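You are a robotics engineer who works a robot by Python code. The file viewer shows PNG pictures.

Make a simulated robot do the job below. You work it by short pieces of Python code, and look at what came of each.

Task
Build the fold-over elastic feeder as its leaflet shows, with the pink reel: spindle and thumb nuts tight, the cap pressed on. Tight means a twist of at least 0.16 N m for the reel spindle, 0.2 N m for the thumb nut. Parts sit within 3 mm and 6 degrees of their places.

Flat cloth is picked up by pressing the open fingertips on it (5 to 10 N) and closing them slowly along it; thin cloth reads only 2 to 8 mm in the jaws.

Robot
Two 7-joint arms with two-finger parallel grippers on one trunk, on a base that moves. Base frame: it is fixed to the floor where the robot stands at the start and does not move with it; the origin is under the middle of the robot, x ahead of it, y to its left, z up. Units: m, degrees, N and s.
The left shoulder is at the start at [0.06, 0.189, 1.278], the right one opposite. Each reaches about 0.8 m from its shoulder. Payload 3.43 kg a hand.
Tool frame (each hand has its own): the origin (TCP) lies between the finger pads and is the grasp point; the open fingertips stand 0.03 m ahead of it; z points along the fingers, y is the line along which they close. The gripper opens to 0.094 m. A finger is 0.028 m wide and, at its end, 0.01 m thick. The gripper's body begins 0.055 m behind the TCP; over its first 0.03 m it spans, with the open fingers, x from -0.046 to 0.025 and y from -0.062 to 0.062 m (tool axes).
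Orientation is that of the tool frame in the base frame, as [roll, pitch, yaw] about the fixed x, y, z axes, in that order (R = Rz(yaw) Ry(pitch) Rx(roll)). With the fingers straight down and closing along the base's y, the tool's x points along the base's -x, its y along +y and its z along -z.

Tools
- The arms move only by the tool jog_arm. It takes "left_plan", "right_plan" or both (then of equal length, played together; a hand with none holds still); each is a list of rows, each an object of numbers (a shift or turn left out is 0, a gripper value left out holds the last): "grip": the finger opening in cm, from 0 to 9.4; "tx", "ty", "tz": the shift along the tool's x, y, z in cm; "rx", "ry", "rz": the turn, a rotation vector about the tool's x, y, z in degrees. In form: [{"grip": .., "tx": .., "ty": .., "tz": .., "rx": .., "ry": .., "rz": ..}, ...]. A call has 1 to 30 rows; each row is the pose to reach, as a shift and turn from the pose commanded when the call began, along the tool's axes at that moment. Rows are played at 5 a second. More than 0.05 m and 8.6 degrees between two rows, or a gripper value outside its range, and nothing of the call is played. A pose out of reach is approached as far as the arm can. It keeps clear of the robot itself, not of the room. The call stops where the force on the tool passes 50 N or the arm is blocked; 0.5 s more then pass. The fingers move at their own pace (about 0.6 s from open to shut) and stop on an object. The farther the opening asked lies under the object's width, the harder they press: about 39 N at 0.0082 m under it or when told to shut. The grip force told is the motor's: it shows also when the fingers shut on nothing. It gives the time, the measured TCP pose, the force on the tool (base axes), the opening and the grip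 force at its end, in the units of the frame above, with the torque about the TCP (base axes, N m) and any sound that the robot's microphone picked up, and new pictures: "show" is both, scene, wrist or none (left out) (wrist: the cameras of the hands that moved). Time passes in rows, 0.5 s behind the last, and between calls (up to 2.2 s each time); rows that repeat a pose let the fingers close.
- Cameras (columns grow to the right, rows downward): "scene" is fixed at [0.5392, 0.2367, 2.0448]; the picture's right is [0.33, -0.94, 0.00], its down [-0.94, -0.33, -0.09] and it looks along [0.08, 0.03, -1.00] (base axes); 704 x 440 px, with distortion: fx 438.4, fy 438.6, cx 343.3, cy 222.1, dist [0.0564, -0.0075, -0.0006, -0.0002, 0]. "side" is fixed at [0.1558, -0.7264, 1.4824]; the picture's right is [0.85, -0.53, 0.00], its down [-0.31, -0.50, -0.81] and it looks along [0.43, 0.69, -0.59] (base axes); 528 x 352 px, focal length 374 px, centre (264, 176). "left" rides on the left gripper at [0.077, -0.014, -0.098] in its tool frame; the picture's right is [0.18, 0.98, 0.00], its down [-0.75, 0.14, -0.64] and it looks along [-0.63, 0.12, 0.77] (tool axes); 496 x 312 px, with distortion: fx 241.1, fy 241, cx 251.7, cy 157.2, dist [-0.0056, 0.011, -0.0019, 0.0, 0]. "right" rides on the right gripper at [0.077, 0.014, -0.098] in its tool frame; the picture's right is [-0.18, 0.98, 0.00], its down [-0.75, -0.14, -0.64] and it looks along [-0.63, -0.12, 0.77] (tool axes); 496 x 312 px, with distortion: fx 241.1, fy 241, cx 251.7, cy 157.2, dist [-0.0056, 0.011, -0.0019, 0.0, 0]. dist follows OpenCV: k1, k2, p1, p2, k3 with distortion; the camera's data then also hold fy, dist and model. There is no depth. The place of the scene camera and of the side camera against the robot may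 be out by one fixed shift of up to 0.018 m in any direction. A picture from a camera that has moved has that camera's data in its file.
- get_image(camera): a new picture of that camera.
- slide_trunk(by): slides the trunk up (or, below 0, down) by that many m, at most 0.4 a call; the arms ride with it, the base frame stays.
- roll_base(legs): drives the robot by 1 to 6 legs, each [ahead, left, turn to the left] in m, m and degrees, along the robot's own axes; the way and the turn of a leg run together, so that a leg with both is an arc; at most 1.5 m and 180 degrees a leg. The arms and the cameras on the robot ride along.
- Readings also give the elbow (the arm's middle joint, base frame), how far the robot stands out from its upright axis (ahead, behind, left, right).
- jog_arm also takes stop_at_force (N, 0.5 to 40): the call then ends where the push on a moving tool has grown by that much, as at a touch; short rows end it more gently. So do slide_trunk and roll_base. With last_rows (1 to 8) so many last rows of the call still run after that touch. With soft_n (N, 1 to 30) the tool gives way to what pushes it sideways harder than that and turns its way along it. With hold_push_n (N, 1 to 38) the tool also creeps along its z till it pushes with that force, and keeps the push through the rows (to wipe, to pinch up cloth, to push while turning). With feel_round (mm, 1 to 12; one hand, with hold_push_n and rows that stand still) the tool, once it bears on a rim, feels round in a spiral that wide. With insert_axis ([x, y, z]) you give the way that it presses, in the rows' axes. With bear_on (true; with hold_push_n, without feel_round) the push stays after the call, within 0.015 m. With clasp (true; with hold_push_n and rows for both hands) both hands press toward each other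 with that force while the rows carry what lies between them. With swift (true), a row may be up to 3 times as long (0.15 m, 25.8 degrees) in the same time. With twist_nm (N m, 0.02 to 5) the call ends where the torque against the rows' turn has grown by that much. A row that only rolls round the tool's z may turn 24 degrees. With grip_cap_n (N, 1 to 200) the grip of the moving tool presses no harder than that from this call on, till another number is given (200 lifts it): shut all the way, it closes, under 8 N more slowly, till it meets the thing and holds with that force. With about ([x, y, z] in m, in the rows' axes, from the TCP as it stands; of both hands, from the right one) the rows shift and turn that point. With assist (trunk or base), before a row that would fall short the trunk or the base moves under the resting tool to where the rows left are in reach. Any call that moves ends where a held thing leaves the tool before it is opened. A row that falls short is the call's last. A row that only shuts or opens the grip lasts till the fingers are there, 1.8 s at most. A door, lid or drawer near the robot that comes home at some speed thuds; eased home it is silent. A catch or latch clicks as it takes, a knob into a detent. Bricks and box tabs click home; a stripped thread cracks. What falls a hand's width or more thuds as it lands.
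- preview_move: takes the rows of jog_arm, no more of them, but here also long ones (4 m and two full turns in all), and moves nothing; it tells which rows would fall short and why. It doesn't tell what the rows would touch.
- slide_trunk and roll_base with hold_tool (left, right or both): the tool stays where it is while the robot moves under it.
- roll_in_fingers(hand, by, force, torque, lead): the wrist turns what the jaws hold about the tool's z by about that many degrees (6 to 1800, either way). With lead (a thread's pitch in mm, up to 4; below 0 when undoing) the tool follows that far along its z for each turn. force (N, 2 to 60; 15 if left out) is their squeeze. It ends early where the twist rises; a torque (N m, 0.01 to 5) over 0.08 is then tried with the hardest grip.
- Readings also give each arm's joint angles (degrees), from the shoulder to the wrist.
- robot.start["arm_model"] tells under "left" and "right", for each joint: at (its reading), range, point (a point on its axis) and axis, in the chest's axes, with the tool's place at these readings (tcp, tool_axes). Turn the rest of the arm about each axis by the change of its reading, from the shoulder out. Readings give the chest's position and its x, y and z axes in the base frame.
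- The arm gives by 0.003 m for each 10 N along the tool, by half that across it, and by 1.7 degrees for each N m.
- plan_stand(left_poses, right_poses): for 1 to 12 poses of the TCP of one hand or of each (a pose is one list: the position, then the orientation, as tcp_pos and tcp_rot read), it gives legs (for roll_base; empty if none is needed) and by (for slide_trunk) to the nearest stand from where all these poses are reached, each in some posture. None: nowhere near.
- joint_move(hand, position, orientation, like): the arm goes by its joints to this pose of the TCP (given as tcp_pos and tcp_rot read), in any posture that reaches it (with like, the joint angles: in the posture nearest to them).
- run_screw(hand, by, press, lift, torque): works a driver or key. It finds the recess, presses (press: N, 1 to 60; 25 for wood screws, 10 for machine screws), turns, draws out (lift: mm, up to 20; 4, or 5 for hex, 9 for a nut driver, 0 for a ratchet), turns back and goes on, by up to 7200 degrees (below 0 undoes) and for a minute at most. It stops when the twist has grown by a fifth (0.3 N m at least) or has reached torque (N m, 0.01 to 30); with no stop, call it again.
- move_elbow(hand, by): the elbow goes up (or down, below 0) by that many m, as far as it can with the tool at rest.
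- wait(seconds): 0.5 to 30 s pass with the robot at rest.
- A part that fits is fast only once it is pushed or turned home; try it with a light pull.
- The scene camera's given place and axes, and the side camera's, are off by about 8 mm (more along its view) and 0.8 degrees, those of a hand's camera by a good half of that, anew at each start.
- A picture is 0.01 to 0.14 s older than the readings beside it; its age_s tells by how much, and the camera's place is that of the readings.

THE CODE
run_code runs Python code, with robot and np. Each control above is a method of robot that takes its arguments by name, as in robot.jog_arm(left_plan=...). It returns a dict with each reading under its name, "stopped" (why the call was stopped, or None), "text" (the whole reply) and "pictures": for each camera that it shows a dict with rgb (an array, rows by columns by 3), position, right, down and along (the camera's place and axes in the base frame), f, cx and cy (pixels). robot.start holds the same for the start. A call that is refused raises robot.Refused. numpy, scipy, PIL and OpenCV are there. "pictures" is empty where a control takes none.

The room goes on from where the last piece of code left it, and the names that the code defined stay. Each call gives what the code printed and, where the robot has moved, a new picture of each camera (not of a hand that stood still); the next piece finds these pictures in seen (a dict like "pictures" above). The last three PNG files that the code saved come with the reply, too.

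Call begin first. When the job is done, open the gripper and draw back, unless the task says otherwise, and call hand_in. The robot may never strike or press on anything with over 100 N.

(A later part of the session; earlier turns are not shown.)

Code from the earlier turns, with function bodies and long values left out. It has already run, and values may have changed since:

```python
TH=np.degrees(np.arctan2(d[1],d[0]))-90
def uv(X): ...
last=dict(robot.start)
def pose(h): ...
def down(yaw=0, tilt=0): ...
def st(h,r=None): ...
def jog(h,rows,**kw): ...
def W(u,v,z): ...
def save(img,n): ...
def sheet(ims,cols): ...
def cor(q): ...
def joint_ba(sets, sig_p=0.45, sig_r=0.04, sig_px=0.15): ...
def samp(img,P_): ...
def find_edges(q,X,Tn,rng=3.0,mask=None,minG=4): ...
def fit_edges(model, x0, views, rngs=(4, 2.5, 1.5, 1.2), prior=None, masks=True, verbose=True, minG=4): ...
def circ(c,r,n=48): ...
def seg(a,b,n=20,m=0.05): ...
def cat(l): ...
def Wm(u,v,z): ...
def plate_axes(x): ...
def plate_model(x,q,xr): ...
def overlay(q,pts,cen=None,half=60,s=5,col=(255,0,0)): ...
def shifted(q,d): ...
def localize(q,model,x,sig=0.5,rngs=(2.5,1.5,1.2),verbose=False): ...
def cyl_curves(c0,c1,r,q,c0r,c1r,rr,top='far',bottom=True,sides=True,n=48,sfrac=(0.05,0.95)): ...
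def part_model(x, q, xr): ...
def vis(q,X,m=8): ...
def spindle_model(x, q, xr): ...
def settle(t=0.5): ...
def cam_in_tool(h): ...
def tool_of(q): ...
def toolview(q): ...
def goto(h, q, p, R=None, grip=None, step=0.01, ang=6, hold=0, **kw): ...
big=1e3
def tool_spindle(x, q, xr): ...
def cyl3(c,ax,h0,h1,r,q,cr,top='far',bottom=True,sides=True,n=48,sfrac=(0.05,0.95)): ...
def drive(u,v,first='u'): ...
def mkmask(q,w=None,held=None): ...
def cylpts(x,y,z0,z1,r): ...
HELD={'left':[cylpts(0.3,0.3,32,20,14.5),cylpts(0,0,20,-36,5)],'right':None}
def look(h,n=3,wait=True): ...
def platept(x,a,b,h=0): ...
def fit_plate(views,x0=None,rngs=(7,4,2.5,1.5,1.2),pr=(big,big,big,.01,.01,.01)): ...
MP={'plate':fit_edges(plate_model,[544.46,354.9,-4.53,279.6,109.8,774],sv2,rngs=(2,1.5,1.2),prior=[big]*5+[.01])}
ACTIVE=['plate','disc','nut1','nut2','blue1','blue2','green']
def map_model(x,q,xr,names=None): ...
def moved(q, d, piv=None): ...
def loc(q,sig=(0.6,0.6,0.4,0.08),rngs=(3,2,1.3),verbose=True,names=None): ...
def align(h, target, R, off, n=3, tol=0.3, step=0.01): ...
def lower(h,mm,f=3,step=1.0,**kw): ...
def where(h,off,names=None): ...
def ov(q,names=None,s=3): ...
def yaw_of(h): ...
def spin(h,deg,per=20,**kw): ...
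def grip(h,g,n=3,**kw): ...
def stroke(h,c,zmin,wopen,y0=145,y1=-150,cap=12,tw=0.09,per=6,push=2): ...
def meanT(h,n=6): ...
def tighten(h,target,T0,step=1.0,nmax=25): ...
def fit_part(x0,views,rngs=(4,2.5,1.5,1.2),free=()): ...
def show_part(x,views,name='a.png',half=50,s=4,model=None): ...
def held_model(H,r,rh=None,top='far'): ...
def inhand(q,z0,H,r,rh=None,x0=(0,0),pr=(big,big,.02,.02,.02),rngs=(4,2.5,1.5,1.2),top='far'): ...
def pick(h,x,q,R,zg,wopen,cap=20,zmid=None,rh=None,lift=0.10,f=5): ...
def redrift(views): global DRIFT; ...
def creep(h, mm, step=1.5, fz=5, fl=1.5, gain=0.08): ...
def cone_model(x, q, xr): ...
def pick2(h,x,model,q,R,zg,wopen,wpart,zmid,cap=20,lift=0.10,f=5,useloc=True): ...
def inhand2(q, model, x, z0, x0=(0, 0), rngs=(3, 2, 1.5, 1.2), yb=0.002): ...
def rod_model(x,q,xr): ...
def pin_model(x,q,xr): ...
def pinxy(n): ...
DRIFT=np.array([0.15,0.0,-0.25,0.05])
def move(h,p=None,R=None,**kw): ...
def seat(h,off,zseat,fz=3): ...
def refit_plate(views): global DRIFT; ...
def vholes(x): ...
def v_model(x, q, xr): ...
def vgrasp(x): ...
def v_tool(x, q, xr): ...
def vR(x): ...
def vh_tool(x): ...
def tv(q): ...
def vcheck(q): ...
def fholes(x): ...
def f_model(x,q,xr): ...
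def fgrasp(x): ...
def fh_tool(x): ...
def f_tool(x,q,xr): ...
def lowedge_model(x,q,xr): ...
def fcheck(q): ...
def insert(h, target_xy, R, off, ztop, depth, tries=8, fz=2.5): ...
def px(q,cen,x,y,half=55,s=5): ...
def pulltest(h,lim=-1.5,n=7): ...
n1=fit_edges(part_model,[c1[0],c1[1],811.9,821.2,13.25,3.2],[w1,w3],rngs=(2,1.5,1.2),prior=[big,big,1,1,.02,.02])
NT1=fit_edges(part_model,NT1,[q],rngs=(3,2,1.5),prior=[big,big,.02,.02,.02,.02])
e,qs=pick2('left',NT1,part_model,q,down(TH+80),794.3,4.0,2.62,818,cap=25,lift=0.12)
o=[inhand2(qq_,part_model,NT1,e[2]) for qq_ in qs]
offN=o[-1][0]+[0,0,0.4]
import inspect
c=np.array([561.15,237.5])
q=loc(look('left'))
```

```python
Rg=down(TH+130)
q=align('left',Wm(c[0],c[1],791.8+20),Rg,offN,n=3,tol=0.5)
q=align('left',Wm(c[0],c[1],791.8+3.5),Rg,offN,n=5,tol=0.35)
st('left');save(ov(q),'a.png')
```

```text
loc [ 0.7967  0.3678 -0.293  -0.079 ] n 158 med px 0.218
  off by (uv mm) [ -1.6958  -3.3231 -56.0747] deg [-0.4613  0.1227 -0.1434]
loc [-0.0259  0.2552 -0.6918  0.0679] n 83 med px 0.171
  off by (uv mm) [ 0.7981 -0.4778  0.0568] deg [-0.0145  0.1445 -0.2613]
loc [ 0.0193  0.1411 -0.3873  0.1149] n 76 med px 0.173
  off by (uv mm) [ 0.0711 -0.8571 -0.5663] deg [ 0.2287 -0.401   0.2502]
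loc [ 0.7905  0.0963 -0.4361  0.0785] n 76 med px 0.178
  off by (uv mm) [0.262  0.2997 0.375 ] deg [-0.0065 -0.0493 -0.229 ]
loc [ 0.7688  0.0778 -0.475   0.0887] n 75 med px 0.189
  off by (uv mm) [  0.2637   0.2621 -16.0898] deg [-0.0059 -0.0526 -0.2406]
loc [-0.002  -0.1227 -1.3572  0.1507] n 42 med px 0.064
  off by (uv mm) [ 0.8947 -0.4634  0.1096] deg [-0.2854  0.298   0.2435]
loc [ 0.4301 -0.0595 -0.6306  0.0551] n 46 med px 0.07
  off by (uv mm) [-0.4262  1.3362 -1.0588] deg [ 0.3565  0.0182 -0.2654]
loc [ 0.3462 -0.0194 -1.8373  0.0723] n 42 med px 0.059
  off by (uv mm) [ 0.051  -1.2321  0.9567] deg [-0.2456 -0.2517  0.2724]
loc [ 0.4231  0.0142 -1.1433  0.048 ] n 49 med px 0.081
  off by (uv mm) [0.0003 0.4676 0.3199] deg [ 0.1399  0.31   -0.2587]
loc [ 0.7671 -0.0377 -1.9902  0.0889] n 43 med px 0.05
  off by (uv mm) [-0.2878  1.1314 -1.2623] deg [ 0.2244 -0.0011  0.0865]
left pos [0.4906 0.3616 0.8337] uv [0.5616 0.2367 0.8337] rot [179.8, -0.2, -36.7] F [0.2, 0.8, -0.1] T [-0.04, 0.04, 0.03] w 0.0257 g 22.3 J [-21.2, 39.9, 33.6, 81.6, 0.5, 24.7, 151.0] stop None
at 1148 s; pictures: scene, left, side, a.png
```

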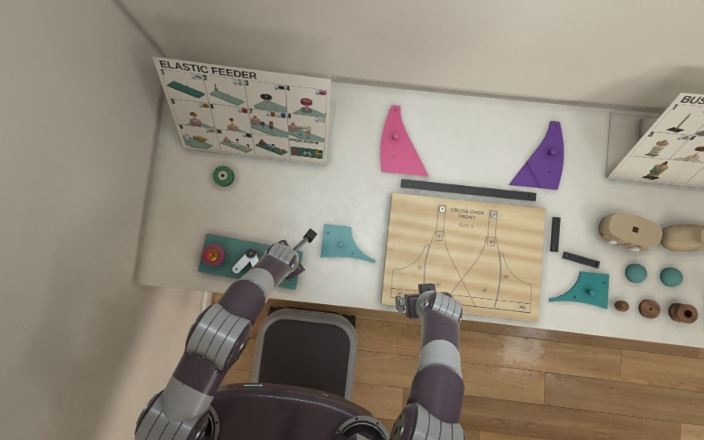

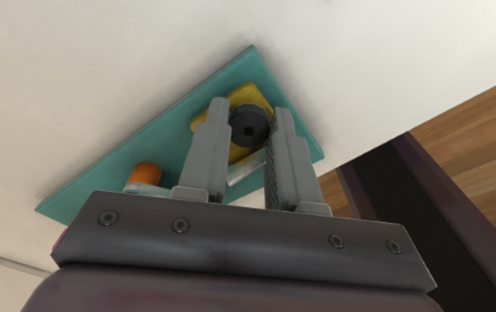

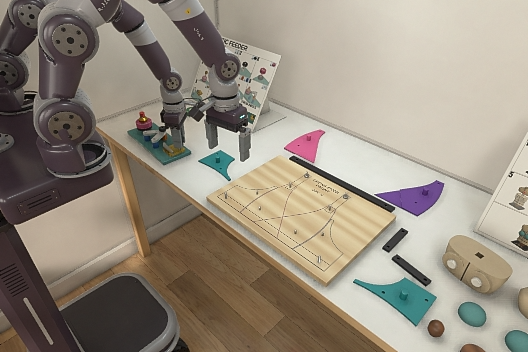

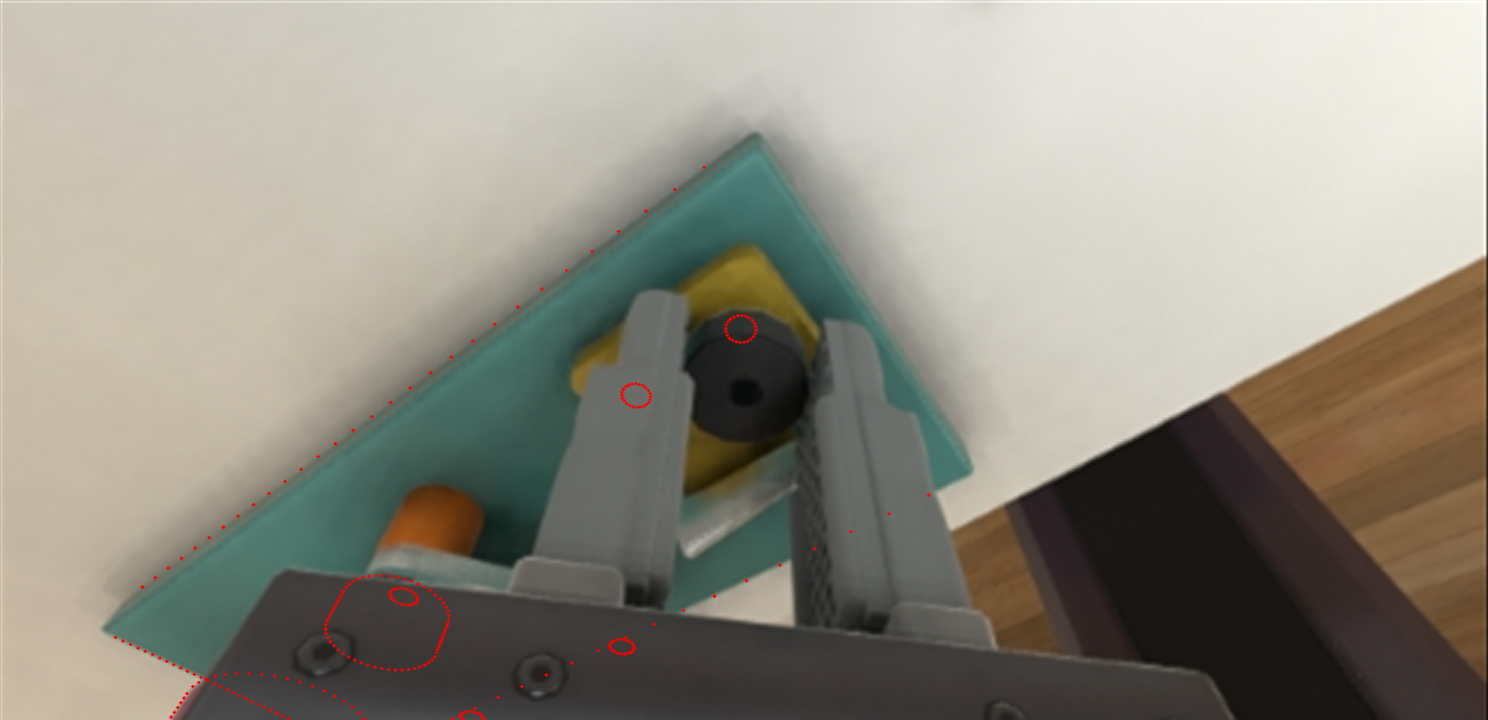

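```python
print(DRIFT)
DR0=DRIFT.copy();DRIFT[:]=[0.5,0.15,-0.4,0.05]
loc.__defaults__=((0.6,0.6,0.1,0.08),)+loc.__defaults__[1:]
for i in range(2): q=where('left',offN)
print(c)
```

```text
[ 0.15  0.   -0.25  0.05]
loc [ 1.5808 -3.0073 -0.4056  0.0949] n 43 med px 0.066
  held point at [561.553  233.2936 798.144 ] lean [ 0.0014 -0.2236] F [-0.9, 0.7, -0.3] T [-0.01, -0.01, 0.0]
loc [ 1.6196 -3.0775 -0.4056  0.0854] n 43 med px 0.054
  held point at [561.5548 233.2135 798.194 ] lean [ 0.0014 -0.2236] F [0.7, 0.1, 0.8] T [-0.01, -0.01, 0.02]
[561.15 237.5 ]
at 1149 s; pictures: scene, side
```

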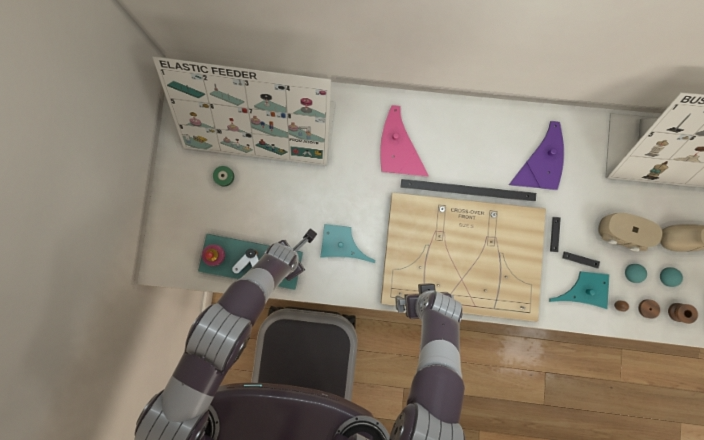

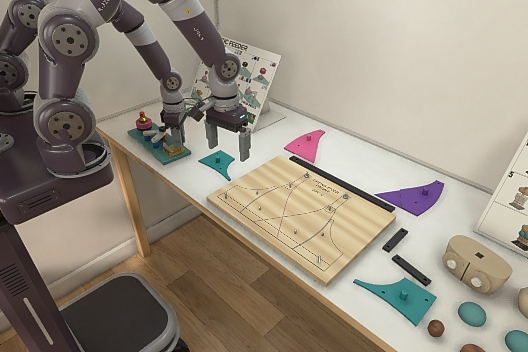

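```python
loc.__defaults__=((0.6,0.6,0.4,0.08),)+loc.__defaults__[1:]
def nutpos(h='left'):
    p0,R0=pose(h);return uv(p0+R0@offN/1000+DRIFT[:3]/1000)*1000
print(nutpos())
e=np.r_[c,791.8+2.0]-nutpos();d=pose('left')[1].T@W(*e)
jog('left',[dict(tx=d[0]/10,ty=d[1]/10,tz=d[2]/10)]*4);print(nutpos())
creep('left',8,step=1.0,fz=3,fl=1.2,gain=0.12);print(nutpos())
```

```text
[561.5694 236.8907 798.5571]
[560.221  238.5526 791.8571]
  z 0.8264 uv [562.51   237.8159] F [-1.  -0.9 -0.6] T [-0.01, 0.01, 0.03]
  z 0.8252 uv [561.5647 237.7349] F [ 0.2 -0.7  0.9] T [-0.03, 0.05, 0.0]
  z 0.8233 uv [561.4909 237.8556] F [-0.7  0.3  0. ] T [0.01, 0.05, -0.01]
  z 0.8229 uv [561.3199 237.9996] F [ 0.8  0.  -0.6] T [-0.02, -0.02, -0.05]
  z 0.8229 uv [561.3199 237.9996] F [-0.7  2.1  6. ] T [0.04, 0.01, -0.01]
[561.2748 238.2833 787.7575]
at 1153 s; pictures: scene, left, side
```

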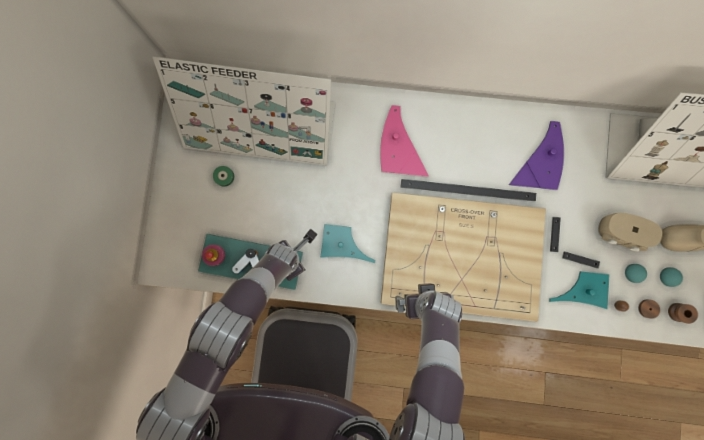

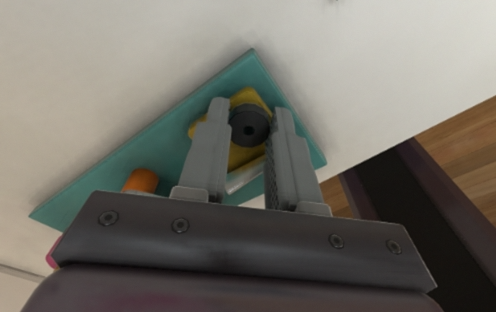

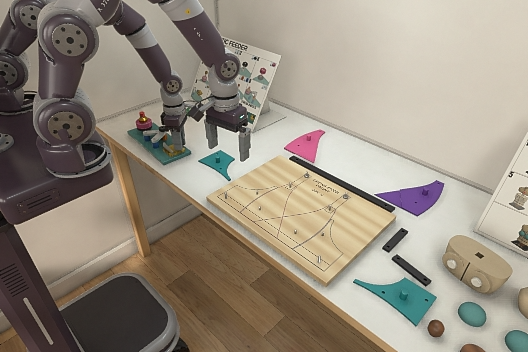

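```python
jog('left',[dict(tz=-0.06)]*3);st('left')
r=spin('left',280,per=6,hold_push_n=4,twist_nm=0.12);st('left');print(nutpos(),yaw_of('left'))
if not r['stopped']: print('caught',pulltest('left'));st('left')
```

```text
left pos [0.49   0.3628 0.8229] uv [0.5613 0.238  0.8229] rot [179.8, -0.1, -36.8] F [-1.7, -1.2, 2.8] T [0.01, 0.06, 0.02] w 0.0257 g 22.3 J [-21.1, 41.3, 33.9, 80.8, 0.4, 24.1, 151.0] stop None
left pos [0.4901 0.3617 0.8216] uv [0.5612 0.2369 0.8216] rot [-179.7, 0.0, 43.5] F [-2.1, 0.9, 2.4] T [0.02, 0.0, 0.02] w 0.0253 g 22.7 J [-21.3, 41.4, 34.1, 80.3, -0.1, 24.4, -128.2] stop None
[561.1596 236.6007 786.4574] -150.03960772177217
   [0.4901, 0.3617, 0.8216] [-3.16, 1.29, 3.26]
   [0.4901, 0.3617, 0.8217] [-2.76, 1.36, 0.47]
   [0.4901, 0.3617, 0.8217] [-2.49, 1.18, 0.56]
   [0.4902, 0.3617, 0.8217] [-2.41, 1.2, -2.44]
caught True
left pos [0.4901 0.3617 0.8217] uv [0.5612 0.2369 0.8217] rot [-179.7, 0.0, 43.5] F [-1.7, 1.9, -0.4] T [0.05, -0.01, -0.02] w 0.0253 g 23.1 J [-21.4, 41.3, 34.2, 80.5, -0.2, 24.3, -128.0] stop None
at 1168 s; pictures: scene, left, side
```

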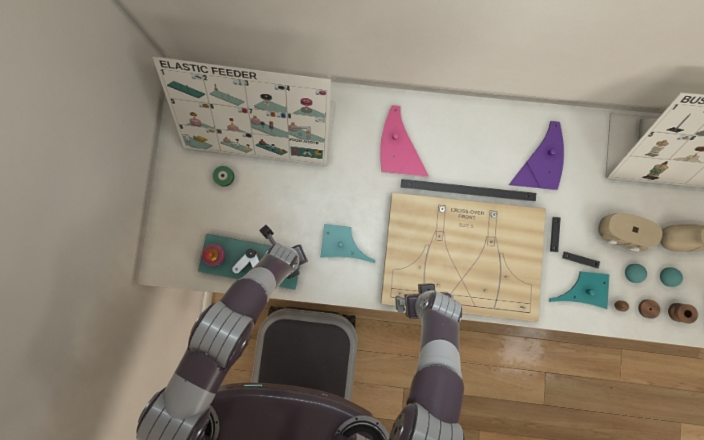

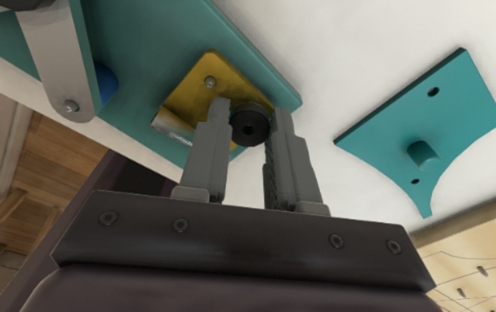

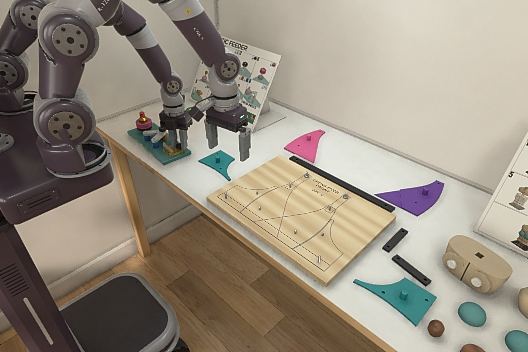

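```python
cc=Wm(560.7,237.4,0)
r=stroke('left',cc,0.8205,3.25,y0=135,y1=-150,per=5);print(r['stopped'],yaw_of('left'))
```

```text
left pos [0.4907 0.3622 0.8239] uv [0.5619 0.2373 0.8239] rot [179.9, -0.2, -31.8] F [0.9, -0.1, -0.1] T [0.02, -0.03, 0.02] w 0.0254 g 11.3 J [-21.2, 40.7, 34.2, 81.1, 0.4, 23.8, 155.9] stop None
left pos [0.4905 0.3618 0.8239] uv [0.5616 0.2369 0.8239] rot [180.0, -0.2, 43.0] F [-0.6, 3.0, 2.1] T [0.04, -0.07, -0.01] w 0.0254 g 10.7 J [-21.3, 40.6, 34.7, 80.5, -0.3, 23.9, -128.4] stop None
None -150.53960772177217
at 1188 s; pictures: scene, side
```

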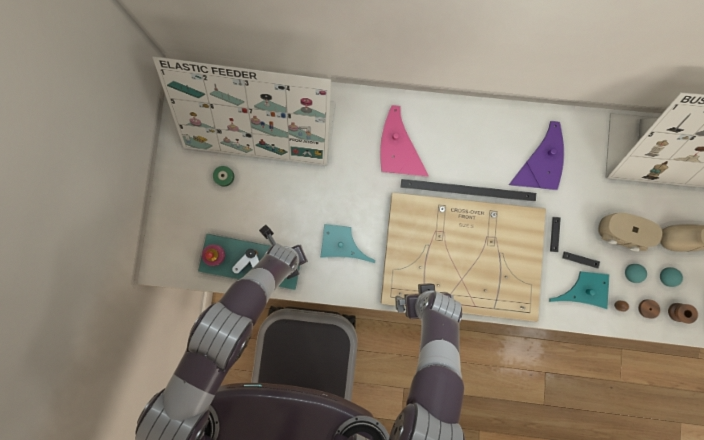

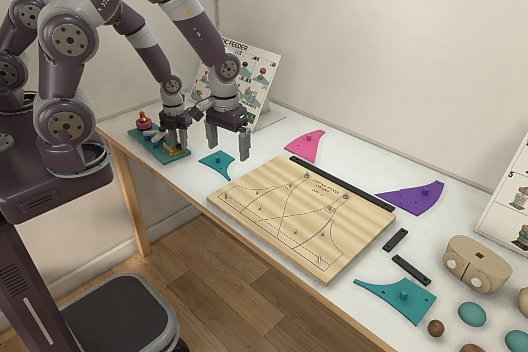

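```python
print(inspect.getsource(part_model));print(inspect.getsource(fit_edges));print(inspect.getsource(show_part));print(MP.get('nutA'))
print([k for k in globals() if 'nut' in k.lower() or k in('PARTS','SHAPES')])
q=loc(look('left'));save(ov(q),'a.png')
```

```text
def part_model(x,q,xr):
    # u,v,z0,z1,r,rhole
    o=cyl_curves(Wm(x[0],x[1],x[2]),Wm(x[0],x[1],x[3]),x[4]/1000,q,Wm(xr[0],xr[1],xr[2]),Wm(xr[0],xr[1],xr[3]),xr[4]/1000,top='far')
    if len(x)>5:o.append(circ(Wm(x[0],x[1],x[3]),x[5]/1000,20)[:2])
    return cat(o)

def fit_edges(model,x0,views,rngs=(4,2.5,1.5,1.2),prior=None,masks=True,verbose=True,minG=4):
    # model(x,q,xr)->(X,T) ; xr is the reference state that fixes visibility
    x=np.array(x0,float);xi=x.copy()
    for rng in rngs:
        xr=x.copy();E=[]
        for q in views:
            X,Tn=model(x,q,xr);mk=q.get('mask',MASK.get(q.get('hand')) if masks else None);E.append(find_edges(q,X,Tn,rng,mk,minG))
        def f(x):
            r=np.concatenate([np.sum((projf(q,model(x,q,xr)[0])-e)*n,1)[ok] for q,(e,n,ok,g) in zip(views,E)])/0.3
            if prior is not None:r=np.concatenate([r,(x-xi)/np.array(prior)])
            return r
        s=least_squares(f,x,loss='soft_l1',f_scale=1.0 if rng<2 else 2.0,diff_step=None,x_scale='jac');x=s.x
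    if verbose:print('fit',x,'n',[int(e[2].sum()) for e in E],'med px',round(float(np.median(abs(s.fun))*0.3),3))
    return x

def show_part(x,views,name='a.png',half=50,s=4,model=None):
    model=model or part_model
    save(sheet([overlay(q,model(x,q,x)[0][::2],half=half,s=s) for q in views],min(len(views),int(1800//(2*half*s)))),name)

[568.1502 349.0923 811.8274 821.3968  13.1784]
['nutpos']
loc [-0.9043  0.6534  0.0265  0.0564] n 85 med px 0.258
at 1188 s; pictures: scene, side, a.png
```

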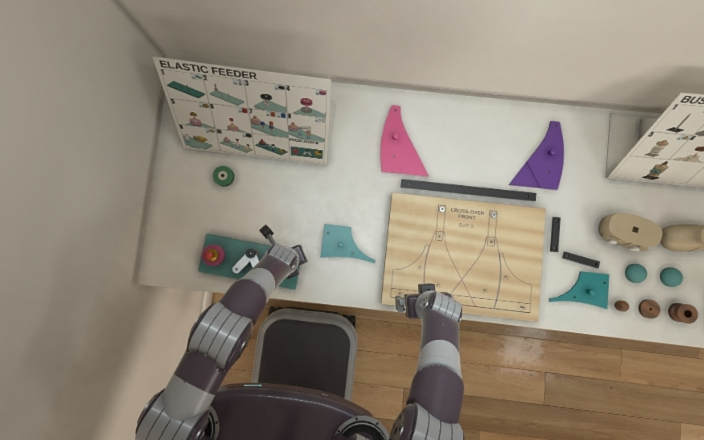

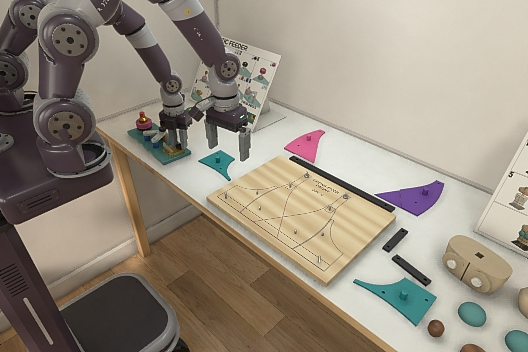

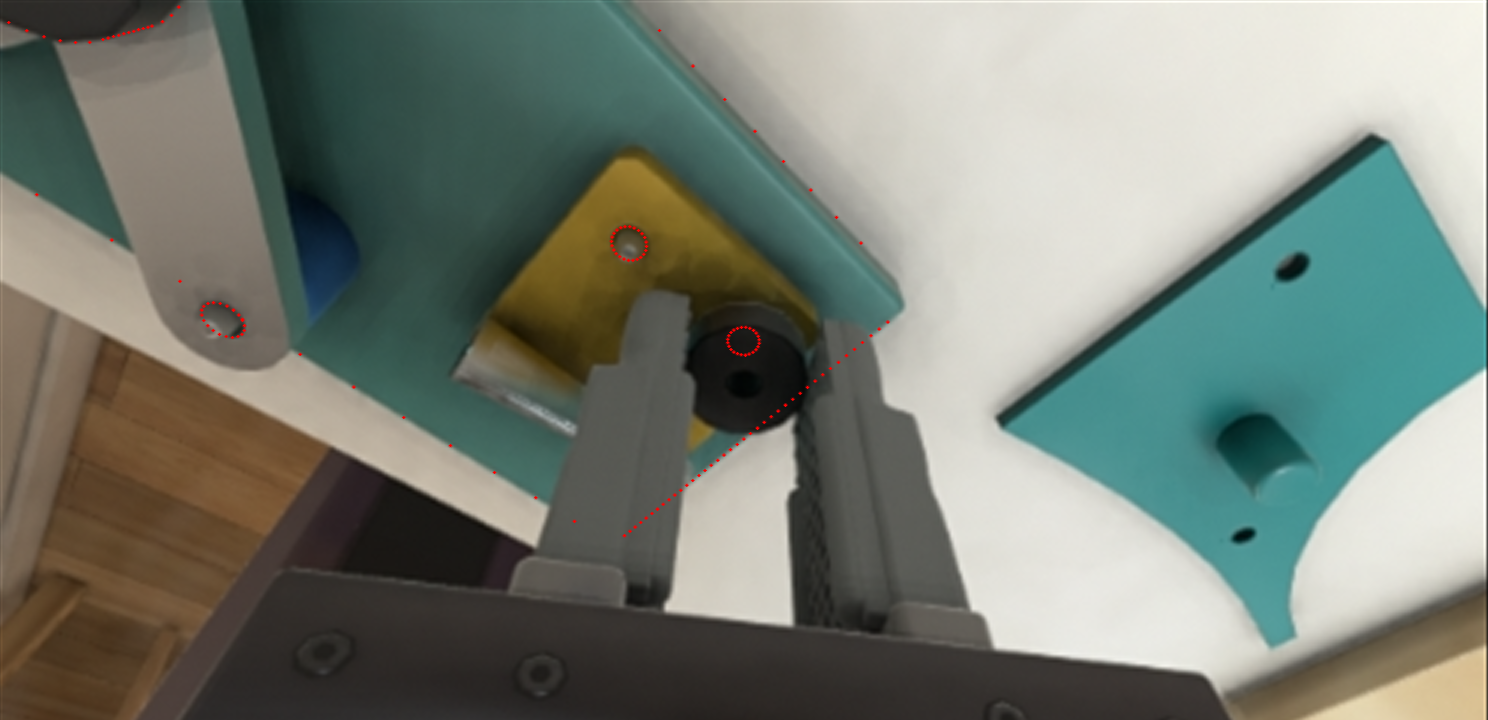

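```python
def place(h,p,R,n=3,tol=0.0006):
    for i in range(n):
        move(h,p,R,quiet=True)
        if np.linalg.norm(pose(h)[0]-p)<tol:break
def stroke2(h,c,z,wopen,y0=135,y1=-150,cap=12,tw=0.09,per=5,push=2):
    grip(h,wopen);spin(h,yaw_of(h)-y0,per=15)
    place(h,np.array([c[0],c[1],z]),down(TH+y0))
    grip(h,0,4,grip_cap_n=cap);st(h)
    r=spin(h,y0-y1,per=per,hold_push_n=push,twist_nm=tw);st(h);return r
for k in range(4):
    r=stroke2('left',cc,0.8205,3.25);print(k,r['stopped'],yaw_of('left'))
    if r['stopped']:break
q=loc(look('left'));save(ov(q),'a.png')
```

```text
left pos [0.4897 0.3619 0.8198] uv [0.5608 0.2372 0.8198] rot [-180.0, 0.2, -31.2] F [2.7, 1.5, 0.3] T [0.04, -0.02, 0.04] w 0.0252 g 10.6 J [-21.3, 41.4, 34.3, 80.5, -0.2, 23.8, 157.3] stop None
left pos [0.49   0.3631 0.8189] uv [0.5614 0.2383 0.8189] rot [-179.8, -0.4, 43.7] F [2.3, 4.5, 1.6] T [0.06, 0.0, 0.03] w 0.0252 g 10.7 J [-21.5, 41.8, 33.9, 80.8, -1.1, 23.3, -126.8] stop None
0 None -149.83960772177215
left pos [0.4903 0.3628 0.8198] uv [0.5616 0.2379 0.8198] rot [179.8, 0.3, -31.3] F [0.7, 1.8, 0.7] T [0.05, -0.01, 0.0] w 0.0252 g 10.8 J [-21.3, 41.3, 34.3, 80.3, 0.0, 24.4, 156.8] stop None
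left pos [0.4901 0.3627 0.8206] uv [0.5614 0.2379 0.8206] rot [-179.6, -0.1, 43.5] F [3.6, 3.9, -0.8] T [0.13, -0.04, 0.0] w 0.0252 g 10.6 J [-21.4, 41.4, 34.3, 80.4, -0.6, 24.1, -127.6] stop None
1 None -150.03960772177217
left pos [0.4901 0.3622 0.8203] uv [0.5613 0.2374 0.8203] rot [-180.0, 0.4, -31.5] F [-1.4, -2.0, 0.6] T [-0.03, -0.01, 0.0] w 0.0254 g 10.9 J [-21.3, 41.6, 34.2, 80.3, -0.3, 24.2, 157.1] stop None
STOPPED stopped in row 27 (left hand): the torque grew by the amount asked; the commanded pose is now the measured one
left pos [0.4892 0.3617 0.8187] uv [0.5603 0.2371 0.8187] rot [-179.7, 0.0, 44.7] F [-3.3, -1.4, 1.0] T [-0.17, -0.01, 0.02] w 0.0254 g 10.2 J [-21.3, 42.1, 33.5, 80.9, -0.3, 23.5, -126.7] stop stopped in row 27 (left hand): the torque grew by the amount asked; the commanded pose is now the measured one
2 stopped in row 27 (left hand): the torque grew by the amount asked; the commanded pose is now the measured one -148.83960772177218
loc [0.4009 0.141  0.2727 0.0563] n 64 med px 0.363
at 1256 s; pictures: scene, left, side, a.png
```

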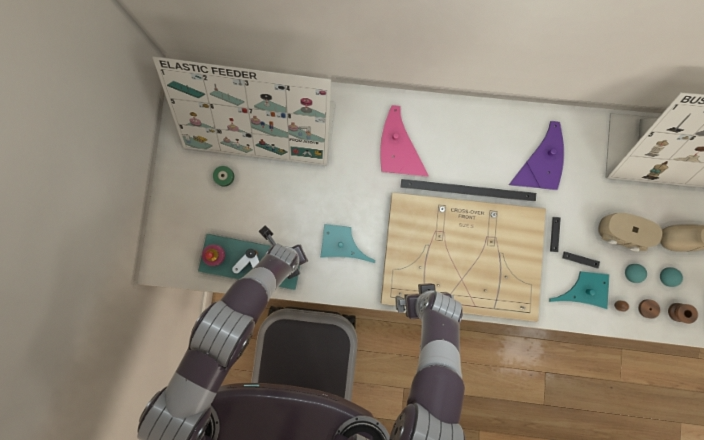

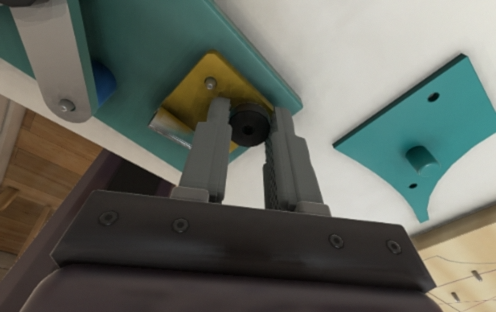

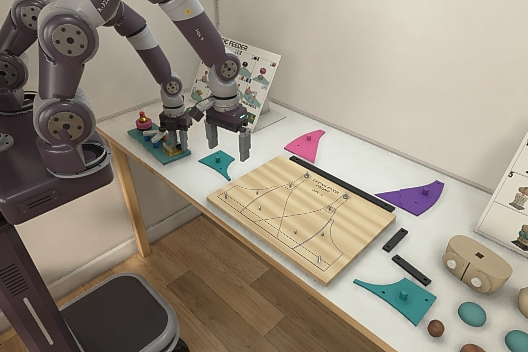

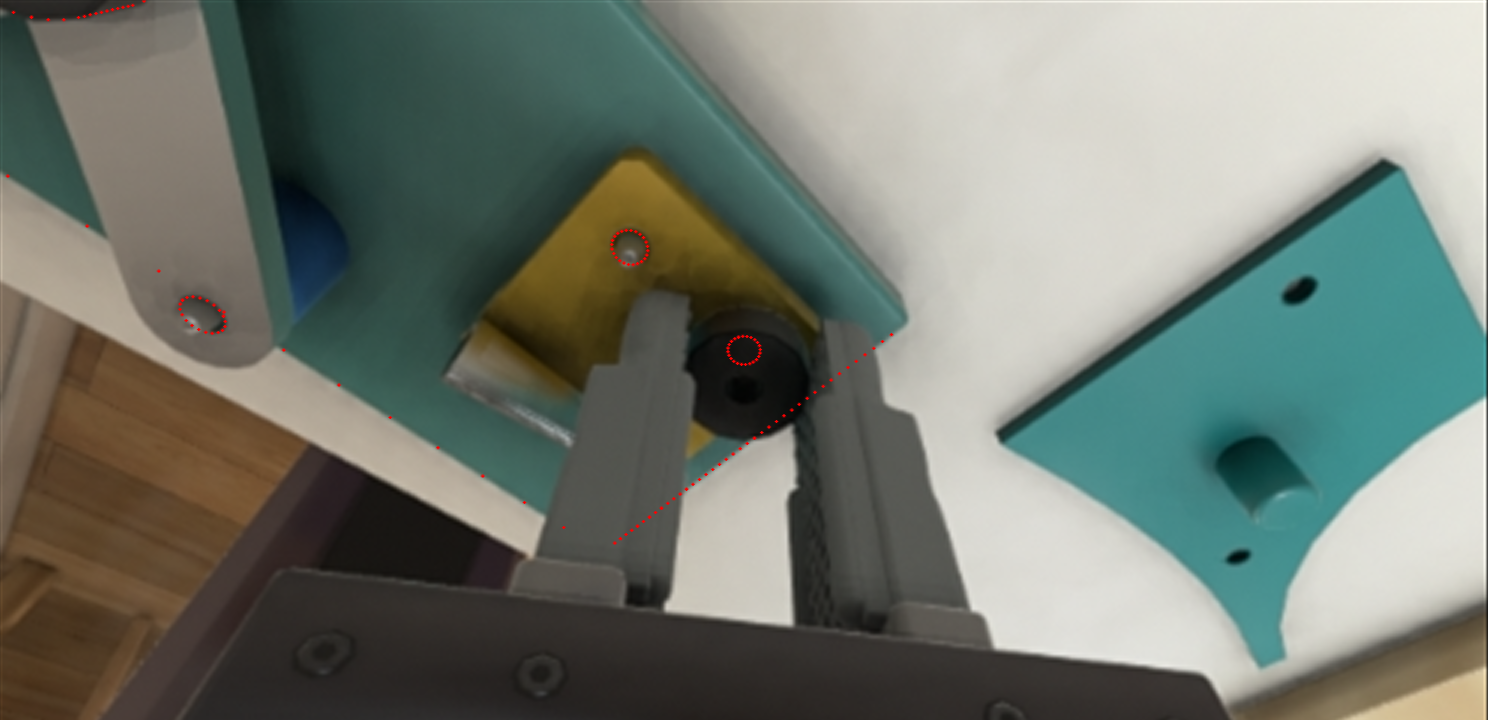

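```python
grip('left',3.25);spin('left',yaw_of('left')-0,per=15)
place('left',np.array([cc[0],cc[1],0.8195]),down(TH+1))
T0,F0=meanT('left',8);print(T0,F0)
grip('left',0,5,grip_cap_n=35);st('left');print(meanT('left',4))
jog('left',[dict(tz=0)]*10,hold_push_n=8);st('left')
print(tighten('left',0.15,T0,step=3,nmax=14))
```

```text
[ 0.0025 -0.0125  0.005 ] [-0.0625 -0.0875 -0.2375]
left pos [0.4884 0.3605 0.8194] uv [0.5592 0.2361 0.8194] rot [179.8, 0.3, -165.0] F [0.0, 2.9, 0.4] T [0.06, 0.01, -0.05] w 0.0251 g 33.0 J [-21.5, 41.1, 34.4, 81.1, -0.8, 23.1, 24.1] stop None
(array([ 0.115 ,  0.0425, -0.005 ]), array([-0.2  ,  3.025,  0.1  ]))
left pos [0.4885 0.3604 0.8193] uv [0.5593 0.236  0.8193] rot [179.4, 0.3, -165.3] F [-1.3, 2.8, 7.7] T [0.22, 0.08, -0.04] w 0.0251 g 32.5 J [-21.6, 41.4, 34.2, 80.8, -1.3, 23.4, 24.5] stop None
0 yaw -1.5 z 0.8192 T [0.2542 0.1225 0.005 ] F [-1.6667  5.9667  7.3   ]
1 yaw -4.6 z 0.8191 T [0.1642 0.0358 0.035 ] F [-1.7     6.0667  7.9   ]
2 yaw -7.6 z 0.8191 T [ 0.1975  0.0625 -0.0083] F [-1.4333  2.7667  6.9667]
3 yaw -10.4 z 0.819 T [-0.0092  0.0292  0.045 ] F [-1.6667  3.9667  7.0333]
4 yaw -13.5 z 0.819 T [0.0075 0.0292 0.035 ] F [-2.3333  3.2     7.4667]
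5 yaw -16.4 z 0.8189 T [0.0908 0.0125 0.0383] F [-2.2     6.0667  7.6333]
6 yaw -19.2 z 0.8189 T [ 0.0775 -0.0108  0.055 ] F [-1.6     6.3333  7.4333]
7 yaw -22.3 z 0.8199 T [-0.0025  0.0125  0.0617] F [-1.5667  3.2     6.9333]
8 yaw -25.4 z 0.8199 T [0.1075 0.0292 0.0417] F [-2.3333  6.6     7.5333]
9 yaw -28.3 z 0.8198 T [-0.0092  0.0592  0.0717] F [-1.6     3.6     6.6667]
10 yaw -31.5 z 0.8198 T [0.2108 0.0625 0.065 ] F [-2.7667  4.9333  7.4667]
11 yaw -34.4 z 0.8198 T [ 0.0942 -0.0108  0.0617] F [-1.8     6.7667  7.3333]
12 yaw -37.6 z 0.8197 T [0.1608 0.0658 0.045 ] F [-1.6333  5.5333  7.7667]
13 yaw -40.4 z 0.8197 T [0.1575 0.0925 0.0517] F [-2.2     5.3667  7.5   ]
False
at 1302 s; pictures: scene, left, side
```

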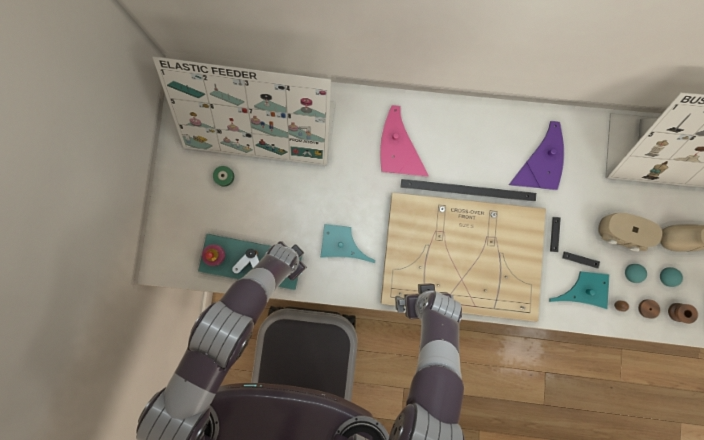

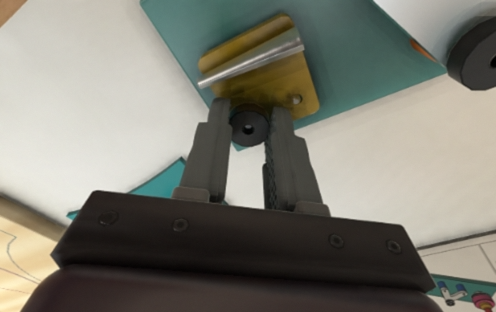

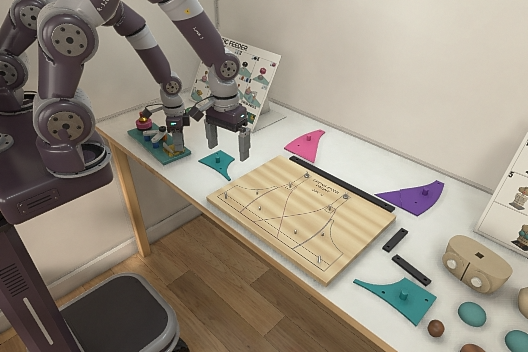

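```python
jog('left',[dict(tz=-0.15)]*3);grip('left',3.25)
print('plate',fit_plate([look('left')],MP['plate'],rngs=(4,3,2,1.5))-MP['plate'])
spin('left',yaw_of('left')-110,per=15)
cc=Wm(560.6,237.4,0)
place('left',np.array([cc[0],cc[1],0.8195]),down(TH+110),n=5);st('left')
T0,F0=meanT('left',6)
grip('left',0,5,grip_cap_n=25);st('left');print(meanT('left',3))
r=spin('left',200,per=3,hold_push_n=5,twist_nm=0.14);st('left');print(yaw_of('left'),meanT('left',5))
```

```text
fit [544.7523 355.6358  -4.519  279.8693 109.7889 773.9972] n [29] med px 0.026
plate [ 0.2934  0.4951  0.0314 -0.      0.     -0.    ]
left pos [0.4903 0.3634 0.8204] uv [0.5618 0.2385 0.8204] rot [-180.0, 0.0, -56.6] F [0.8, 0.1, -0.3] T [0.0, 0.03, -0.02] w 0.0329 g 0.0 J [-21.3, 41.5, 34.2, 80.5, -0.2, 23.8, 131.7] stop None
left pos [0.4899 0.3634 0.8206] uv [0.5614 0.2386 0.8206] rot [179.8, 0.4, -56.8] F [-2.5, -2.9, 0.1] T [-0.03, -0.05, -0.02] w 0.0253 g 22.5 J [-21.3, 41.6, 34.0, 80.4, -0.3, 24.2, 131.8] stop None
(array([ 0.04  , -0.0567, -0.02  ]), array([-2.0333, -2.6   , -0.1333]))
STOPPED stopped in row 4 (left hand): the torque grew by the amount asked; the commanded pose is now the measured one
left pos [0.4894 0.3624 0.8203] uv [0.5606 0.2378 0.8203] rot [179.6, 0.4, -61.4] F [-3.0, -1.8, 1.9] T [-0.02, 0.04, -0.08] w 0.0251 g 21.6 J [-21.3, 42.0, 33.8, 80.0, -0.3, 24.8, 127.1] stop stopped in row 4 (left hand): the torque grew by the amount asked; the commanded pose is now the measured one
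105.06039227822782 (array([-0.008,  0.028, -0.048]), array([-3.16, -1.76,  2.12]))
at 1321 s; pictures: scene, left, side
```

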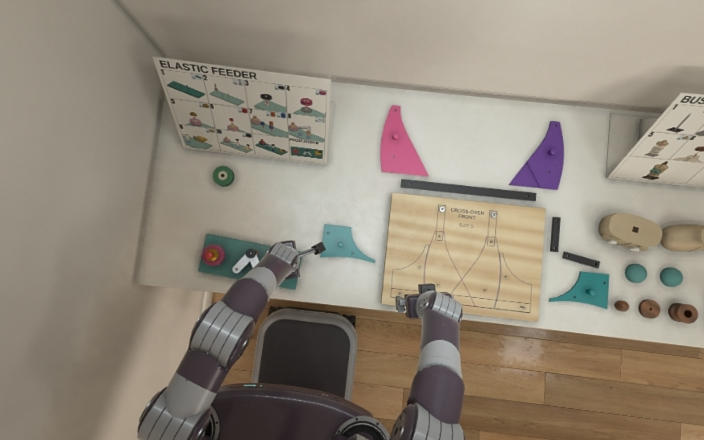

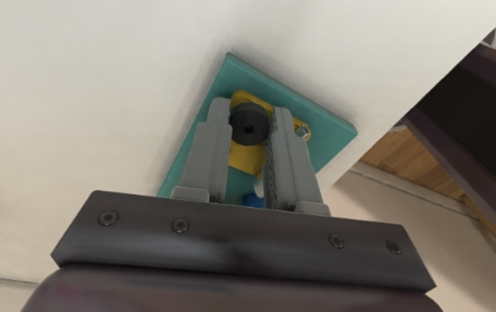

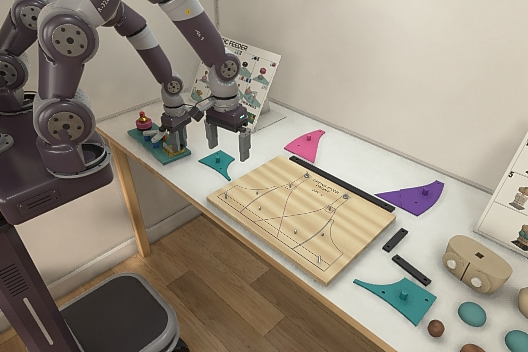

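```python
def relieve(h,fl=1.5,gain=0.12,n=3):
    for i in range(n):
        T,F=meanT(h,3);Fl=np.array([F[0],F[1],0])
        if np.linalg.norm(Fl)<fl:break
        d=pose(h)[1].T@Fl*gain;jog(h,[dict(tx=d[0]/10,ty=d[1]/10)]*3)
    print('F',F,'T',T)
relieve('left')
jog('left',[dict(tz=0)]*10,hold_push_n=6);st('left')
print(tighten('left',0.15,T0,step=4,nmax=14))
```

```text
F [ 1.2333 -0.6333 -0.1   ] T [-0.0267 -0.02   -0.0267]
left pos [0.4893 0.3624 0.8203] uv [0.5605 0.2378 0.8203] rot [179.8, 0.5, -61.2] F [-0.3, -0.8, 6.7] T [0.0, 0.02, -0.05] w 0.0251 g 21.9 J [-21.4, 42.0, 33.9, 80.1, -0.4, 24.6, 127.4] stop None
0 yaw 101.2 z 0.8203 T [0.015  0.0167 0.0467] F [-0.4667  0.3667  7.3667]
1 yaw 97.4 z 0.8202 T [-0.045   0.01    0.0333] F [-0.6    -0.4333  7.5333]
2 yaw 93.5 z 0.8202 T [ 0.0117 -0.0133  0.0733] F [-1.1667 -0.0667  7.2333]
3 yaw 89.4 z 0.8202 T [-0.015   0.0067  0.08  ] F [-0.1667 -0.4667  3.9667]
4 yaw 85.4 z 0.8202 T [ 0.0717 -0.01    0.07  ] F [-0.8333  2.6667  7.6   ]
5 yaw 81.5 z 0.8201 T [0.0383 0.02   0.06  ] F [-0.0667  0.0667  7.0667]
6 yaw 77.4 z 0.8201 T [ 0.0117 -0.0233  0.0567] F [-0.4667 -0.3333  7.1667]
7 yaw 73.5 z 0.82 T [-0.0117  0.0967  0.0833] F [-3.4667 -1.4     7.    ]
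8 yaw 69.5 z 0.8199 T [-0.0083  0.0967  0.0867] F [-1.6    -1.8333  4.2333]
9 yaw 65.6 z 0.8198 T [ 0.0117 -0.0267  0.09  ] F [-0.5333 -0.6     4.3333]
10 yaw 61.6 z 0.8198 T [0.035  0.0967 0.0767] F [-2.8    -1.4333  3.9   ]
11 yaw 57.7 z 0.8187 T [0.0117 0.1067 0.0767] F [-2.4333 -1.6667  4.5667]
12 yaw 53.3 z 0.8186 T [0.035  0.03   0.0633] F [ 0.0667 -0.4     4.8   ]
13 yaw 49.5 z 0.8185 T [-0.0217 -0.0167  0.0667] F [ 0.     -0.6     4.6667]
False
at 1360 s; pictures: scene, left, side
```

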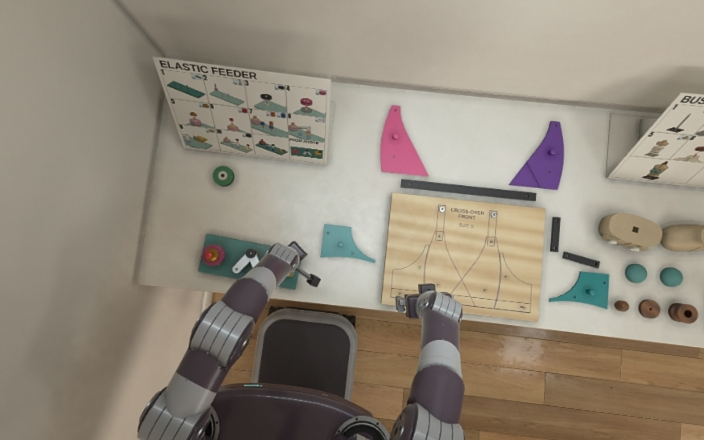

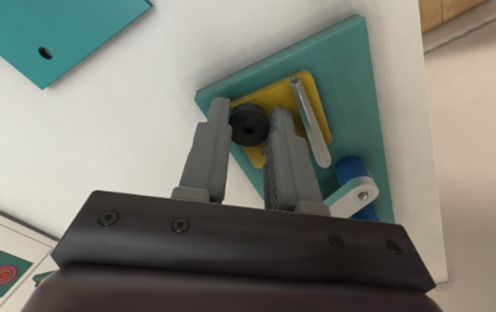

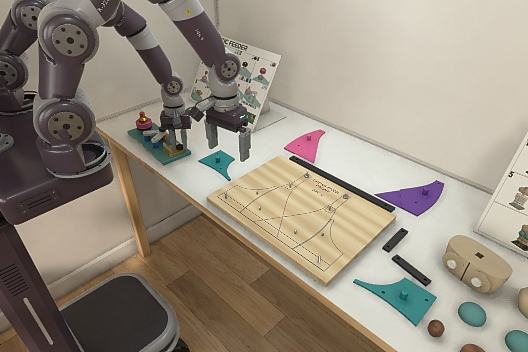

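```python
def runin(h,T0,lim=0.16,step=6,ymin=-160):
    while yaw_of(h)>ymin:
        r=jog(h,[dict(rz=step/2),dict(rz=step),dict(rz=step),dict(rz=step)]);T,F=meanT(h,2)
        print('yaw',round(yaw_of(h),1),'z',last[h+'_tcp_pos'][2],'w',last[h+'_gripper_width'],'Tz',round(T[2]-T0[2],3),'F',F)
        if T[2]-T0[2]>lim:return True
        if np.hypot(F[0],F[1])>4:
            d=pose(h)[1].T@np.array([F[0],F[1],0])*0.1;jog(h,[dict(tx=d[0]/10,ty=d[1]/10)]*2)
        if yaw_of(h)>170:break
    return False
print(runin('left',T0,ymin=-140))
```

```text
yaw 43.3 z 0.8185 w 0.0252 Tz 0.127 F [-0.25 -0.6   3.9 ]
yaw 37.5 z 0.8185 w 0.0252 Tz 0.092 F [-0.1 -0.8  4.5]
yaw 31.6 z 0.8184 w 0.0253 Tz 0.087 F [-0.15 -0.3   3.85]
yaw 25.5 z 0.8184 w 0.0253 Tz 0.112 F [-0.7   2.95  5.  ]
yaw 19.5 z 0.8182 w 0.0257 Tz 0.117 F [-1.1 -1.1  5.2]
yaw 13.4 z 0.8192 w 0.026 Tz 0.077 F [ 0.65 -0.2   4.3 ]
yaw 7.5 z 0.8191 w 0.026 Tz 0.112 F [ 1.3  -0.75  2.95]
yaw 1.4 z 0.8189 w 0.0259 Tz 0.057 F [ 0.55 -1.2   2.55]
yaw -5.0 z 0.8183 w 0.0252 Tz -0.058 F [-1.95  1.55  2.75]
yaw -10.6 z 0.8182 w 0.025 Tz 0.097 F [0.05 2.8  2.7 ]
yaw -16.6 z 0.8181 w 0.0252 Tz 0.067 F [-3.05  2.    3.1 ]
yaw -22.6 z 0.8176 w 0.0252 Tz 0.147 F [-3.1   1.45  0.55]
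yaw -28.5 z 0.8175 w 0.0256 Tz 0.117 F [-0.3   3.15  2.9 ]
yaw -34.7 z 0.8174 w 0.0262 Tz 0.022 F [ 0.05  2.35 -0.05]
yaw -40.5 z 0.8174 w 0.0262 Tz 0.092 F [-0.65  0.5  -0.3 ]
yaw -46.7 z 0.8175 w 0.0261 Tz 0.027 F [-0.3   2.8  -0.35]
yaw -52.7 z 0.8175 w 0.0254 Tz -0.018 F [ 0.85 -1.2   2.9 ]
yaw -58.6 z 0.8174 w 0.0254 Tz 0.132 F [1.6  3.25 0.35]
yaw -64.4 z 0.8177 w 0.0252 Tz 0.167 F [1.35 3.35 0.45]
True
at 1396 s; pictures: scene, left, side
```

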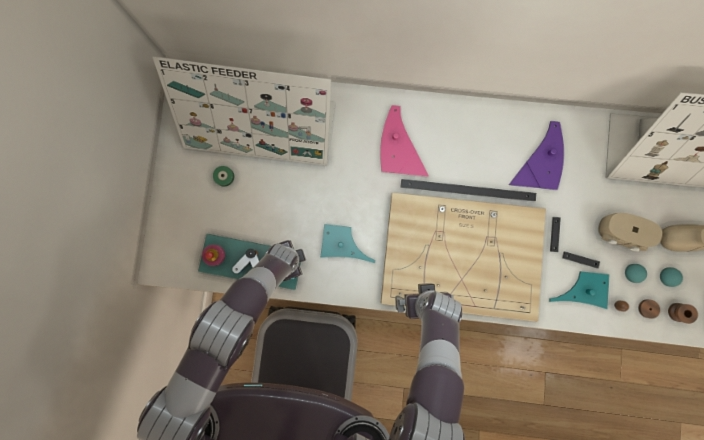

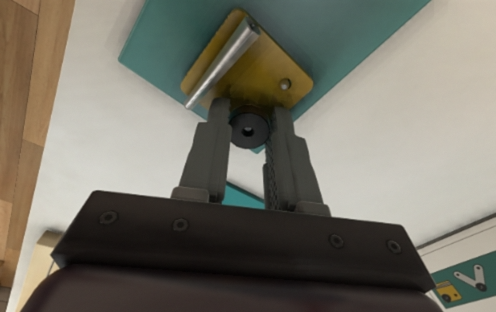

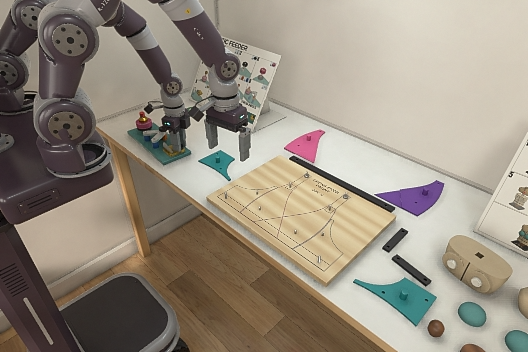

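```python
grip('left',0,5,grip_cap_n=38);st('left')
relieve('left',fl=2)
jog('left',[dict(tz=0)]*10,hold_push_n=8);st('left')
def tighten2(h,target,T0,step=1.0,nmax=25):
    for i in range(nmax):
        r=jog(h,[dict(rz=step/2),dict(rz=step),dict(rz=step)]);T,F=meanT(h,3)
        print(i,'yaw',round(yaw_of(h),1),'z',last[h+'_tcp_pos'][2],'w',last[h+'_gripper_width'],'T',T-T0,'F',F)
        if T[2]-T0[2]>=target:
            T,F=meanT(h,6);print('   mean',T-T0,F)
            if T[2]-T0[2]>=target-0.01:return True
    return False
print(tighten2('left',0.31,T0,step=1.5,nmax=14))
```

```text
left pos [0.4897 0.3631 0.8177] uv [0.5611 0.2384 0.8177] rot [-179.9, -0.5, 128.8] F [1.5, 3.5, -0.8] T [0.02, -0.08, -0.01] w 0.0253 g 38.5 J [-21.3, 42.0, 33.9, 80.5, -0.6, 24.0, -42.4] stop None
F [-2.7667  1.6333  0.1667] T [ 0.1    -0.1233  0.13  ]
left pos [0.4897 0.363  0.8177] uv [0.5611 0.2383 0.8177] rot [179.9, -0.5, 128.9] F [-3.0, 2.9, 7.8] T [0.13, -0.14, 0.08] w 0.0248 g 37.9 J [-21.4, 42.2, 33.9, 80.3, -1.0, 23.8, -41.9] stop None
0 yaw -66.2 z 0.8176 w 0.0248 T [ 0.065 -0.09   0.16 ] F [-3.0667  3.0667  9.6   ]
1 yaw -67.5 z 0.8175 w 0.0248 T [-0.0183 -0.0433  0.1133] F [-4.6333 -1.8667  6.9   ]
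2 yaw -69.0 z 0.8174 w 0.0248 T [ 0.1083 -0.0433  0.1   ] F [-2.2333  2.9333  6.3667]
3 yaw -70.5 z 0.8174 w 0.0248 T [0.0083 0.03   0.0933] F [-2.2     0.0333  7.3667]
4 yaw -71.8 z 0.8174 w 0.0248 T [ 0.0817 -0.0267  0.1733] F [-2.9     3.3333  9.5333]
5 yaw -73.3 z 0.8173 w 0.0248 T [ 0.0583 -0.0533  0.1233] F [-1.9667  3.0333  7.1667]
6 yaw -75.0 z 0.8173 w 0.0248 T [ 0.0483 -0.02    0.1667] F [-1.8333  1.2     5.4667]
7 yaw -76.4 z 0.8173 w 0.0248 T [0.0183 0.03   0.1333] F [-2.4333  1.7     7.0333]
8 yaw -78.1 z 0.8172 w 0.0248 T [ 0.0683 -0.0533  0.1433] F [-3.2333  3.1     7.4   ]
9 yaw -79.4 z 0.8172 w 0.0248 T [0.0817 0.0367 0.1333] F [-2.3667  2.8     7.2   ]
10 yaw -81.2 z 0.817 w 0.0248 T [ 0.0517 -0.03    0.1233] F [-3.3667  2.2667  8.0667]
11 yaw -82.7 z 0.817 w 0.0248 T [-0.0183 -0.0267  0.1233] F [-3.1     0.0333  6.9333]
12 yaw -83.9 z 0.817 w 0.0247 T [-0.0017  0.0267  0.14  ] F [-1.4333  0.2     6.9667]
13 yaw -85.8 z 0.8169 w 0.0249 T [-0.0017  0.0267  0.1533] F [-1.6667  0.2667  5.9667]
False
at 1438 s; pictures: scene, left, side
```

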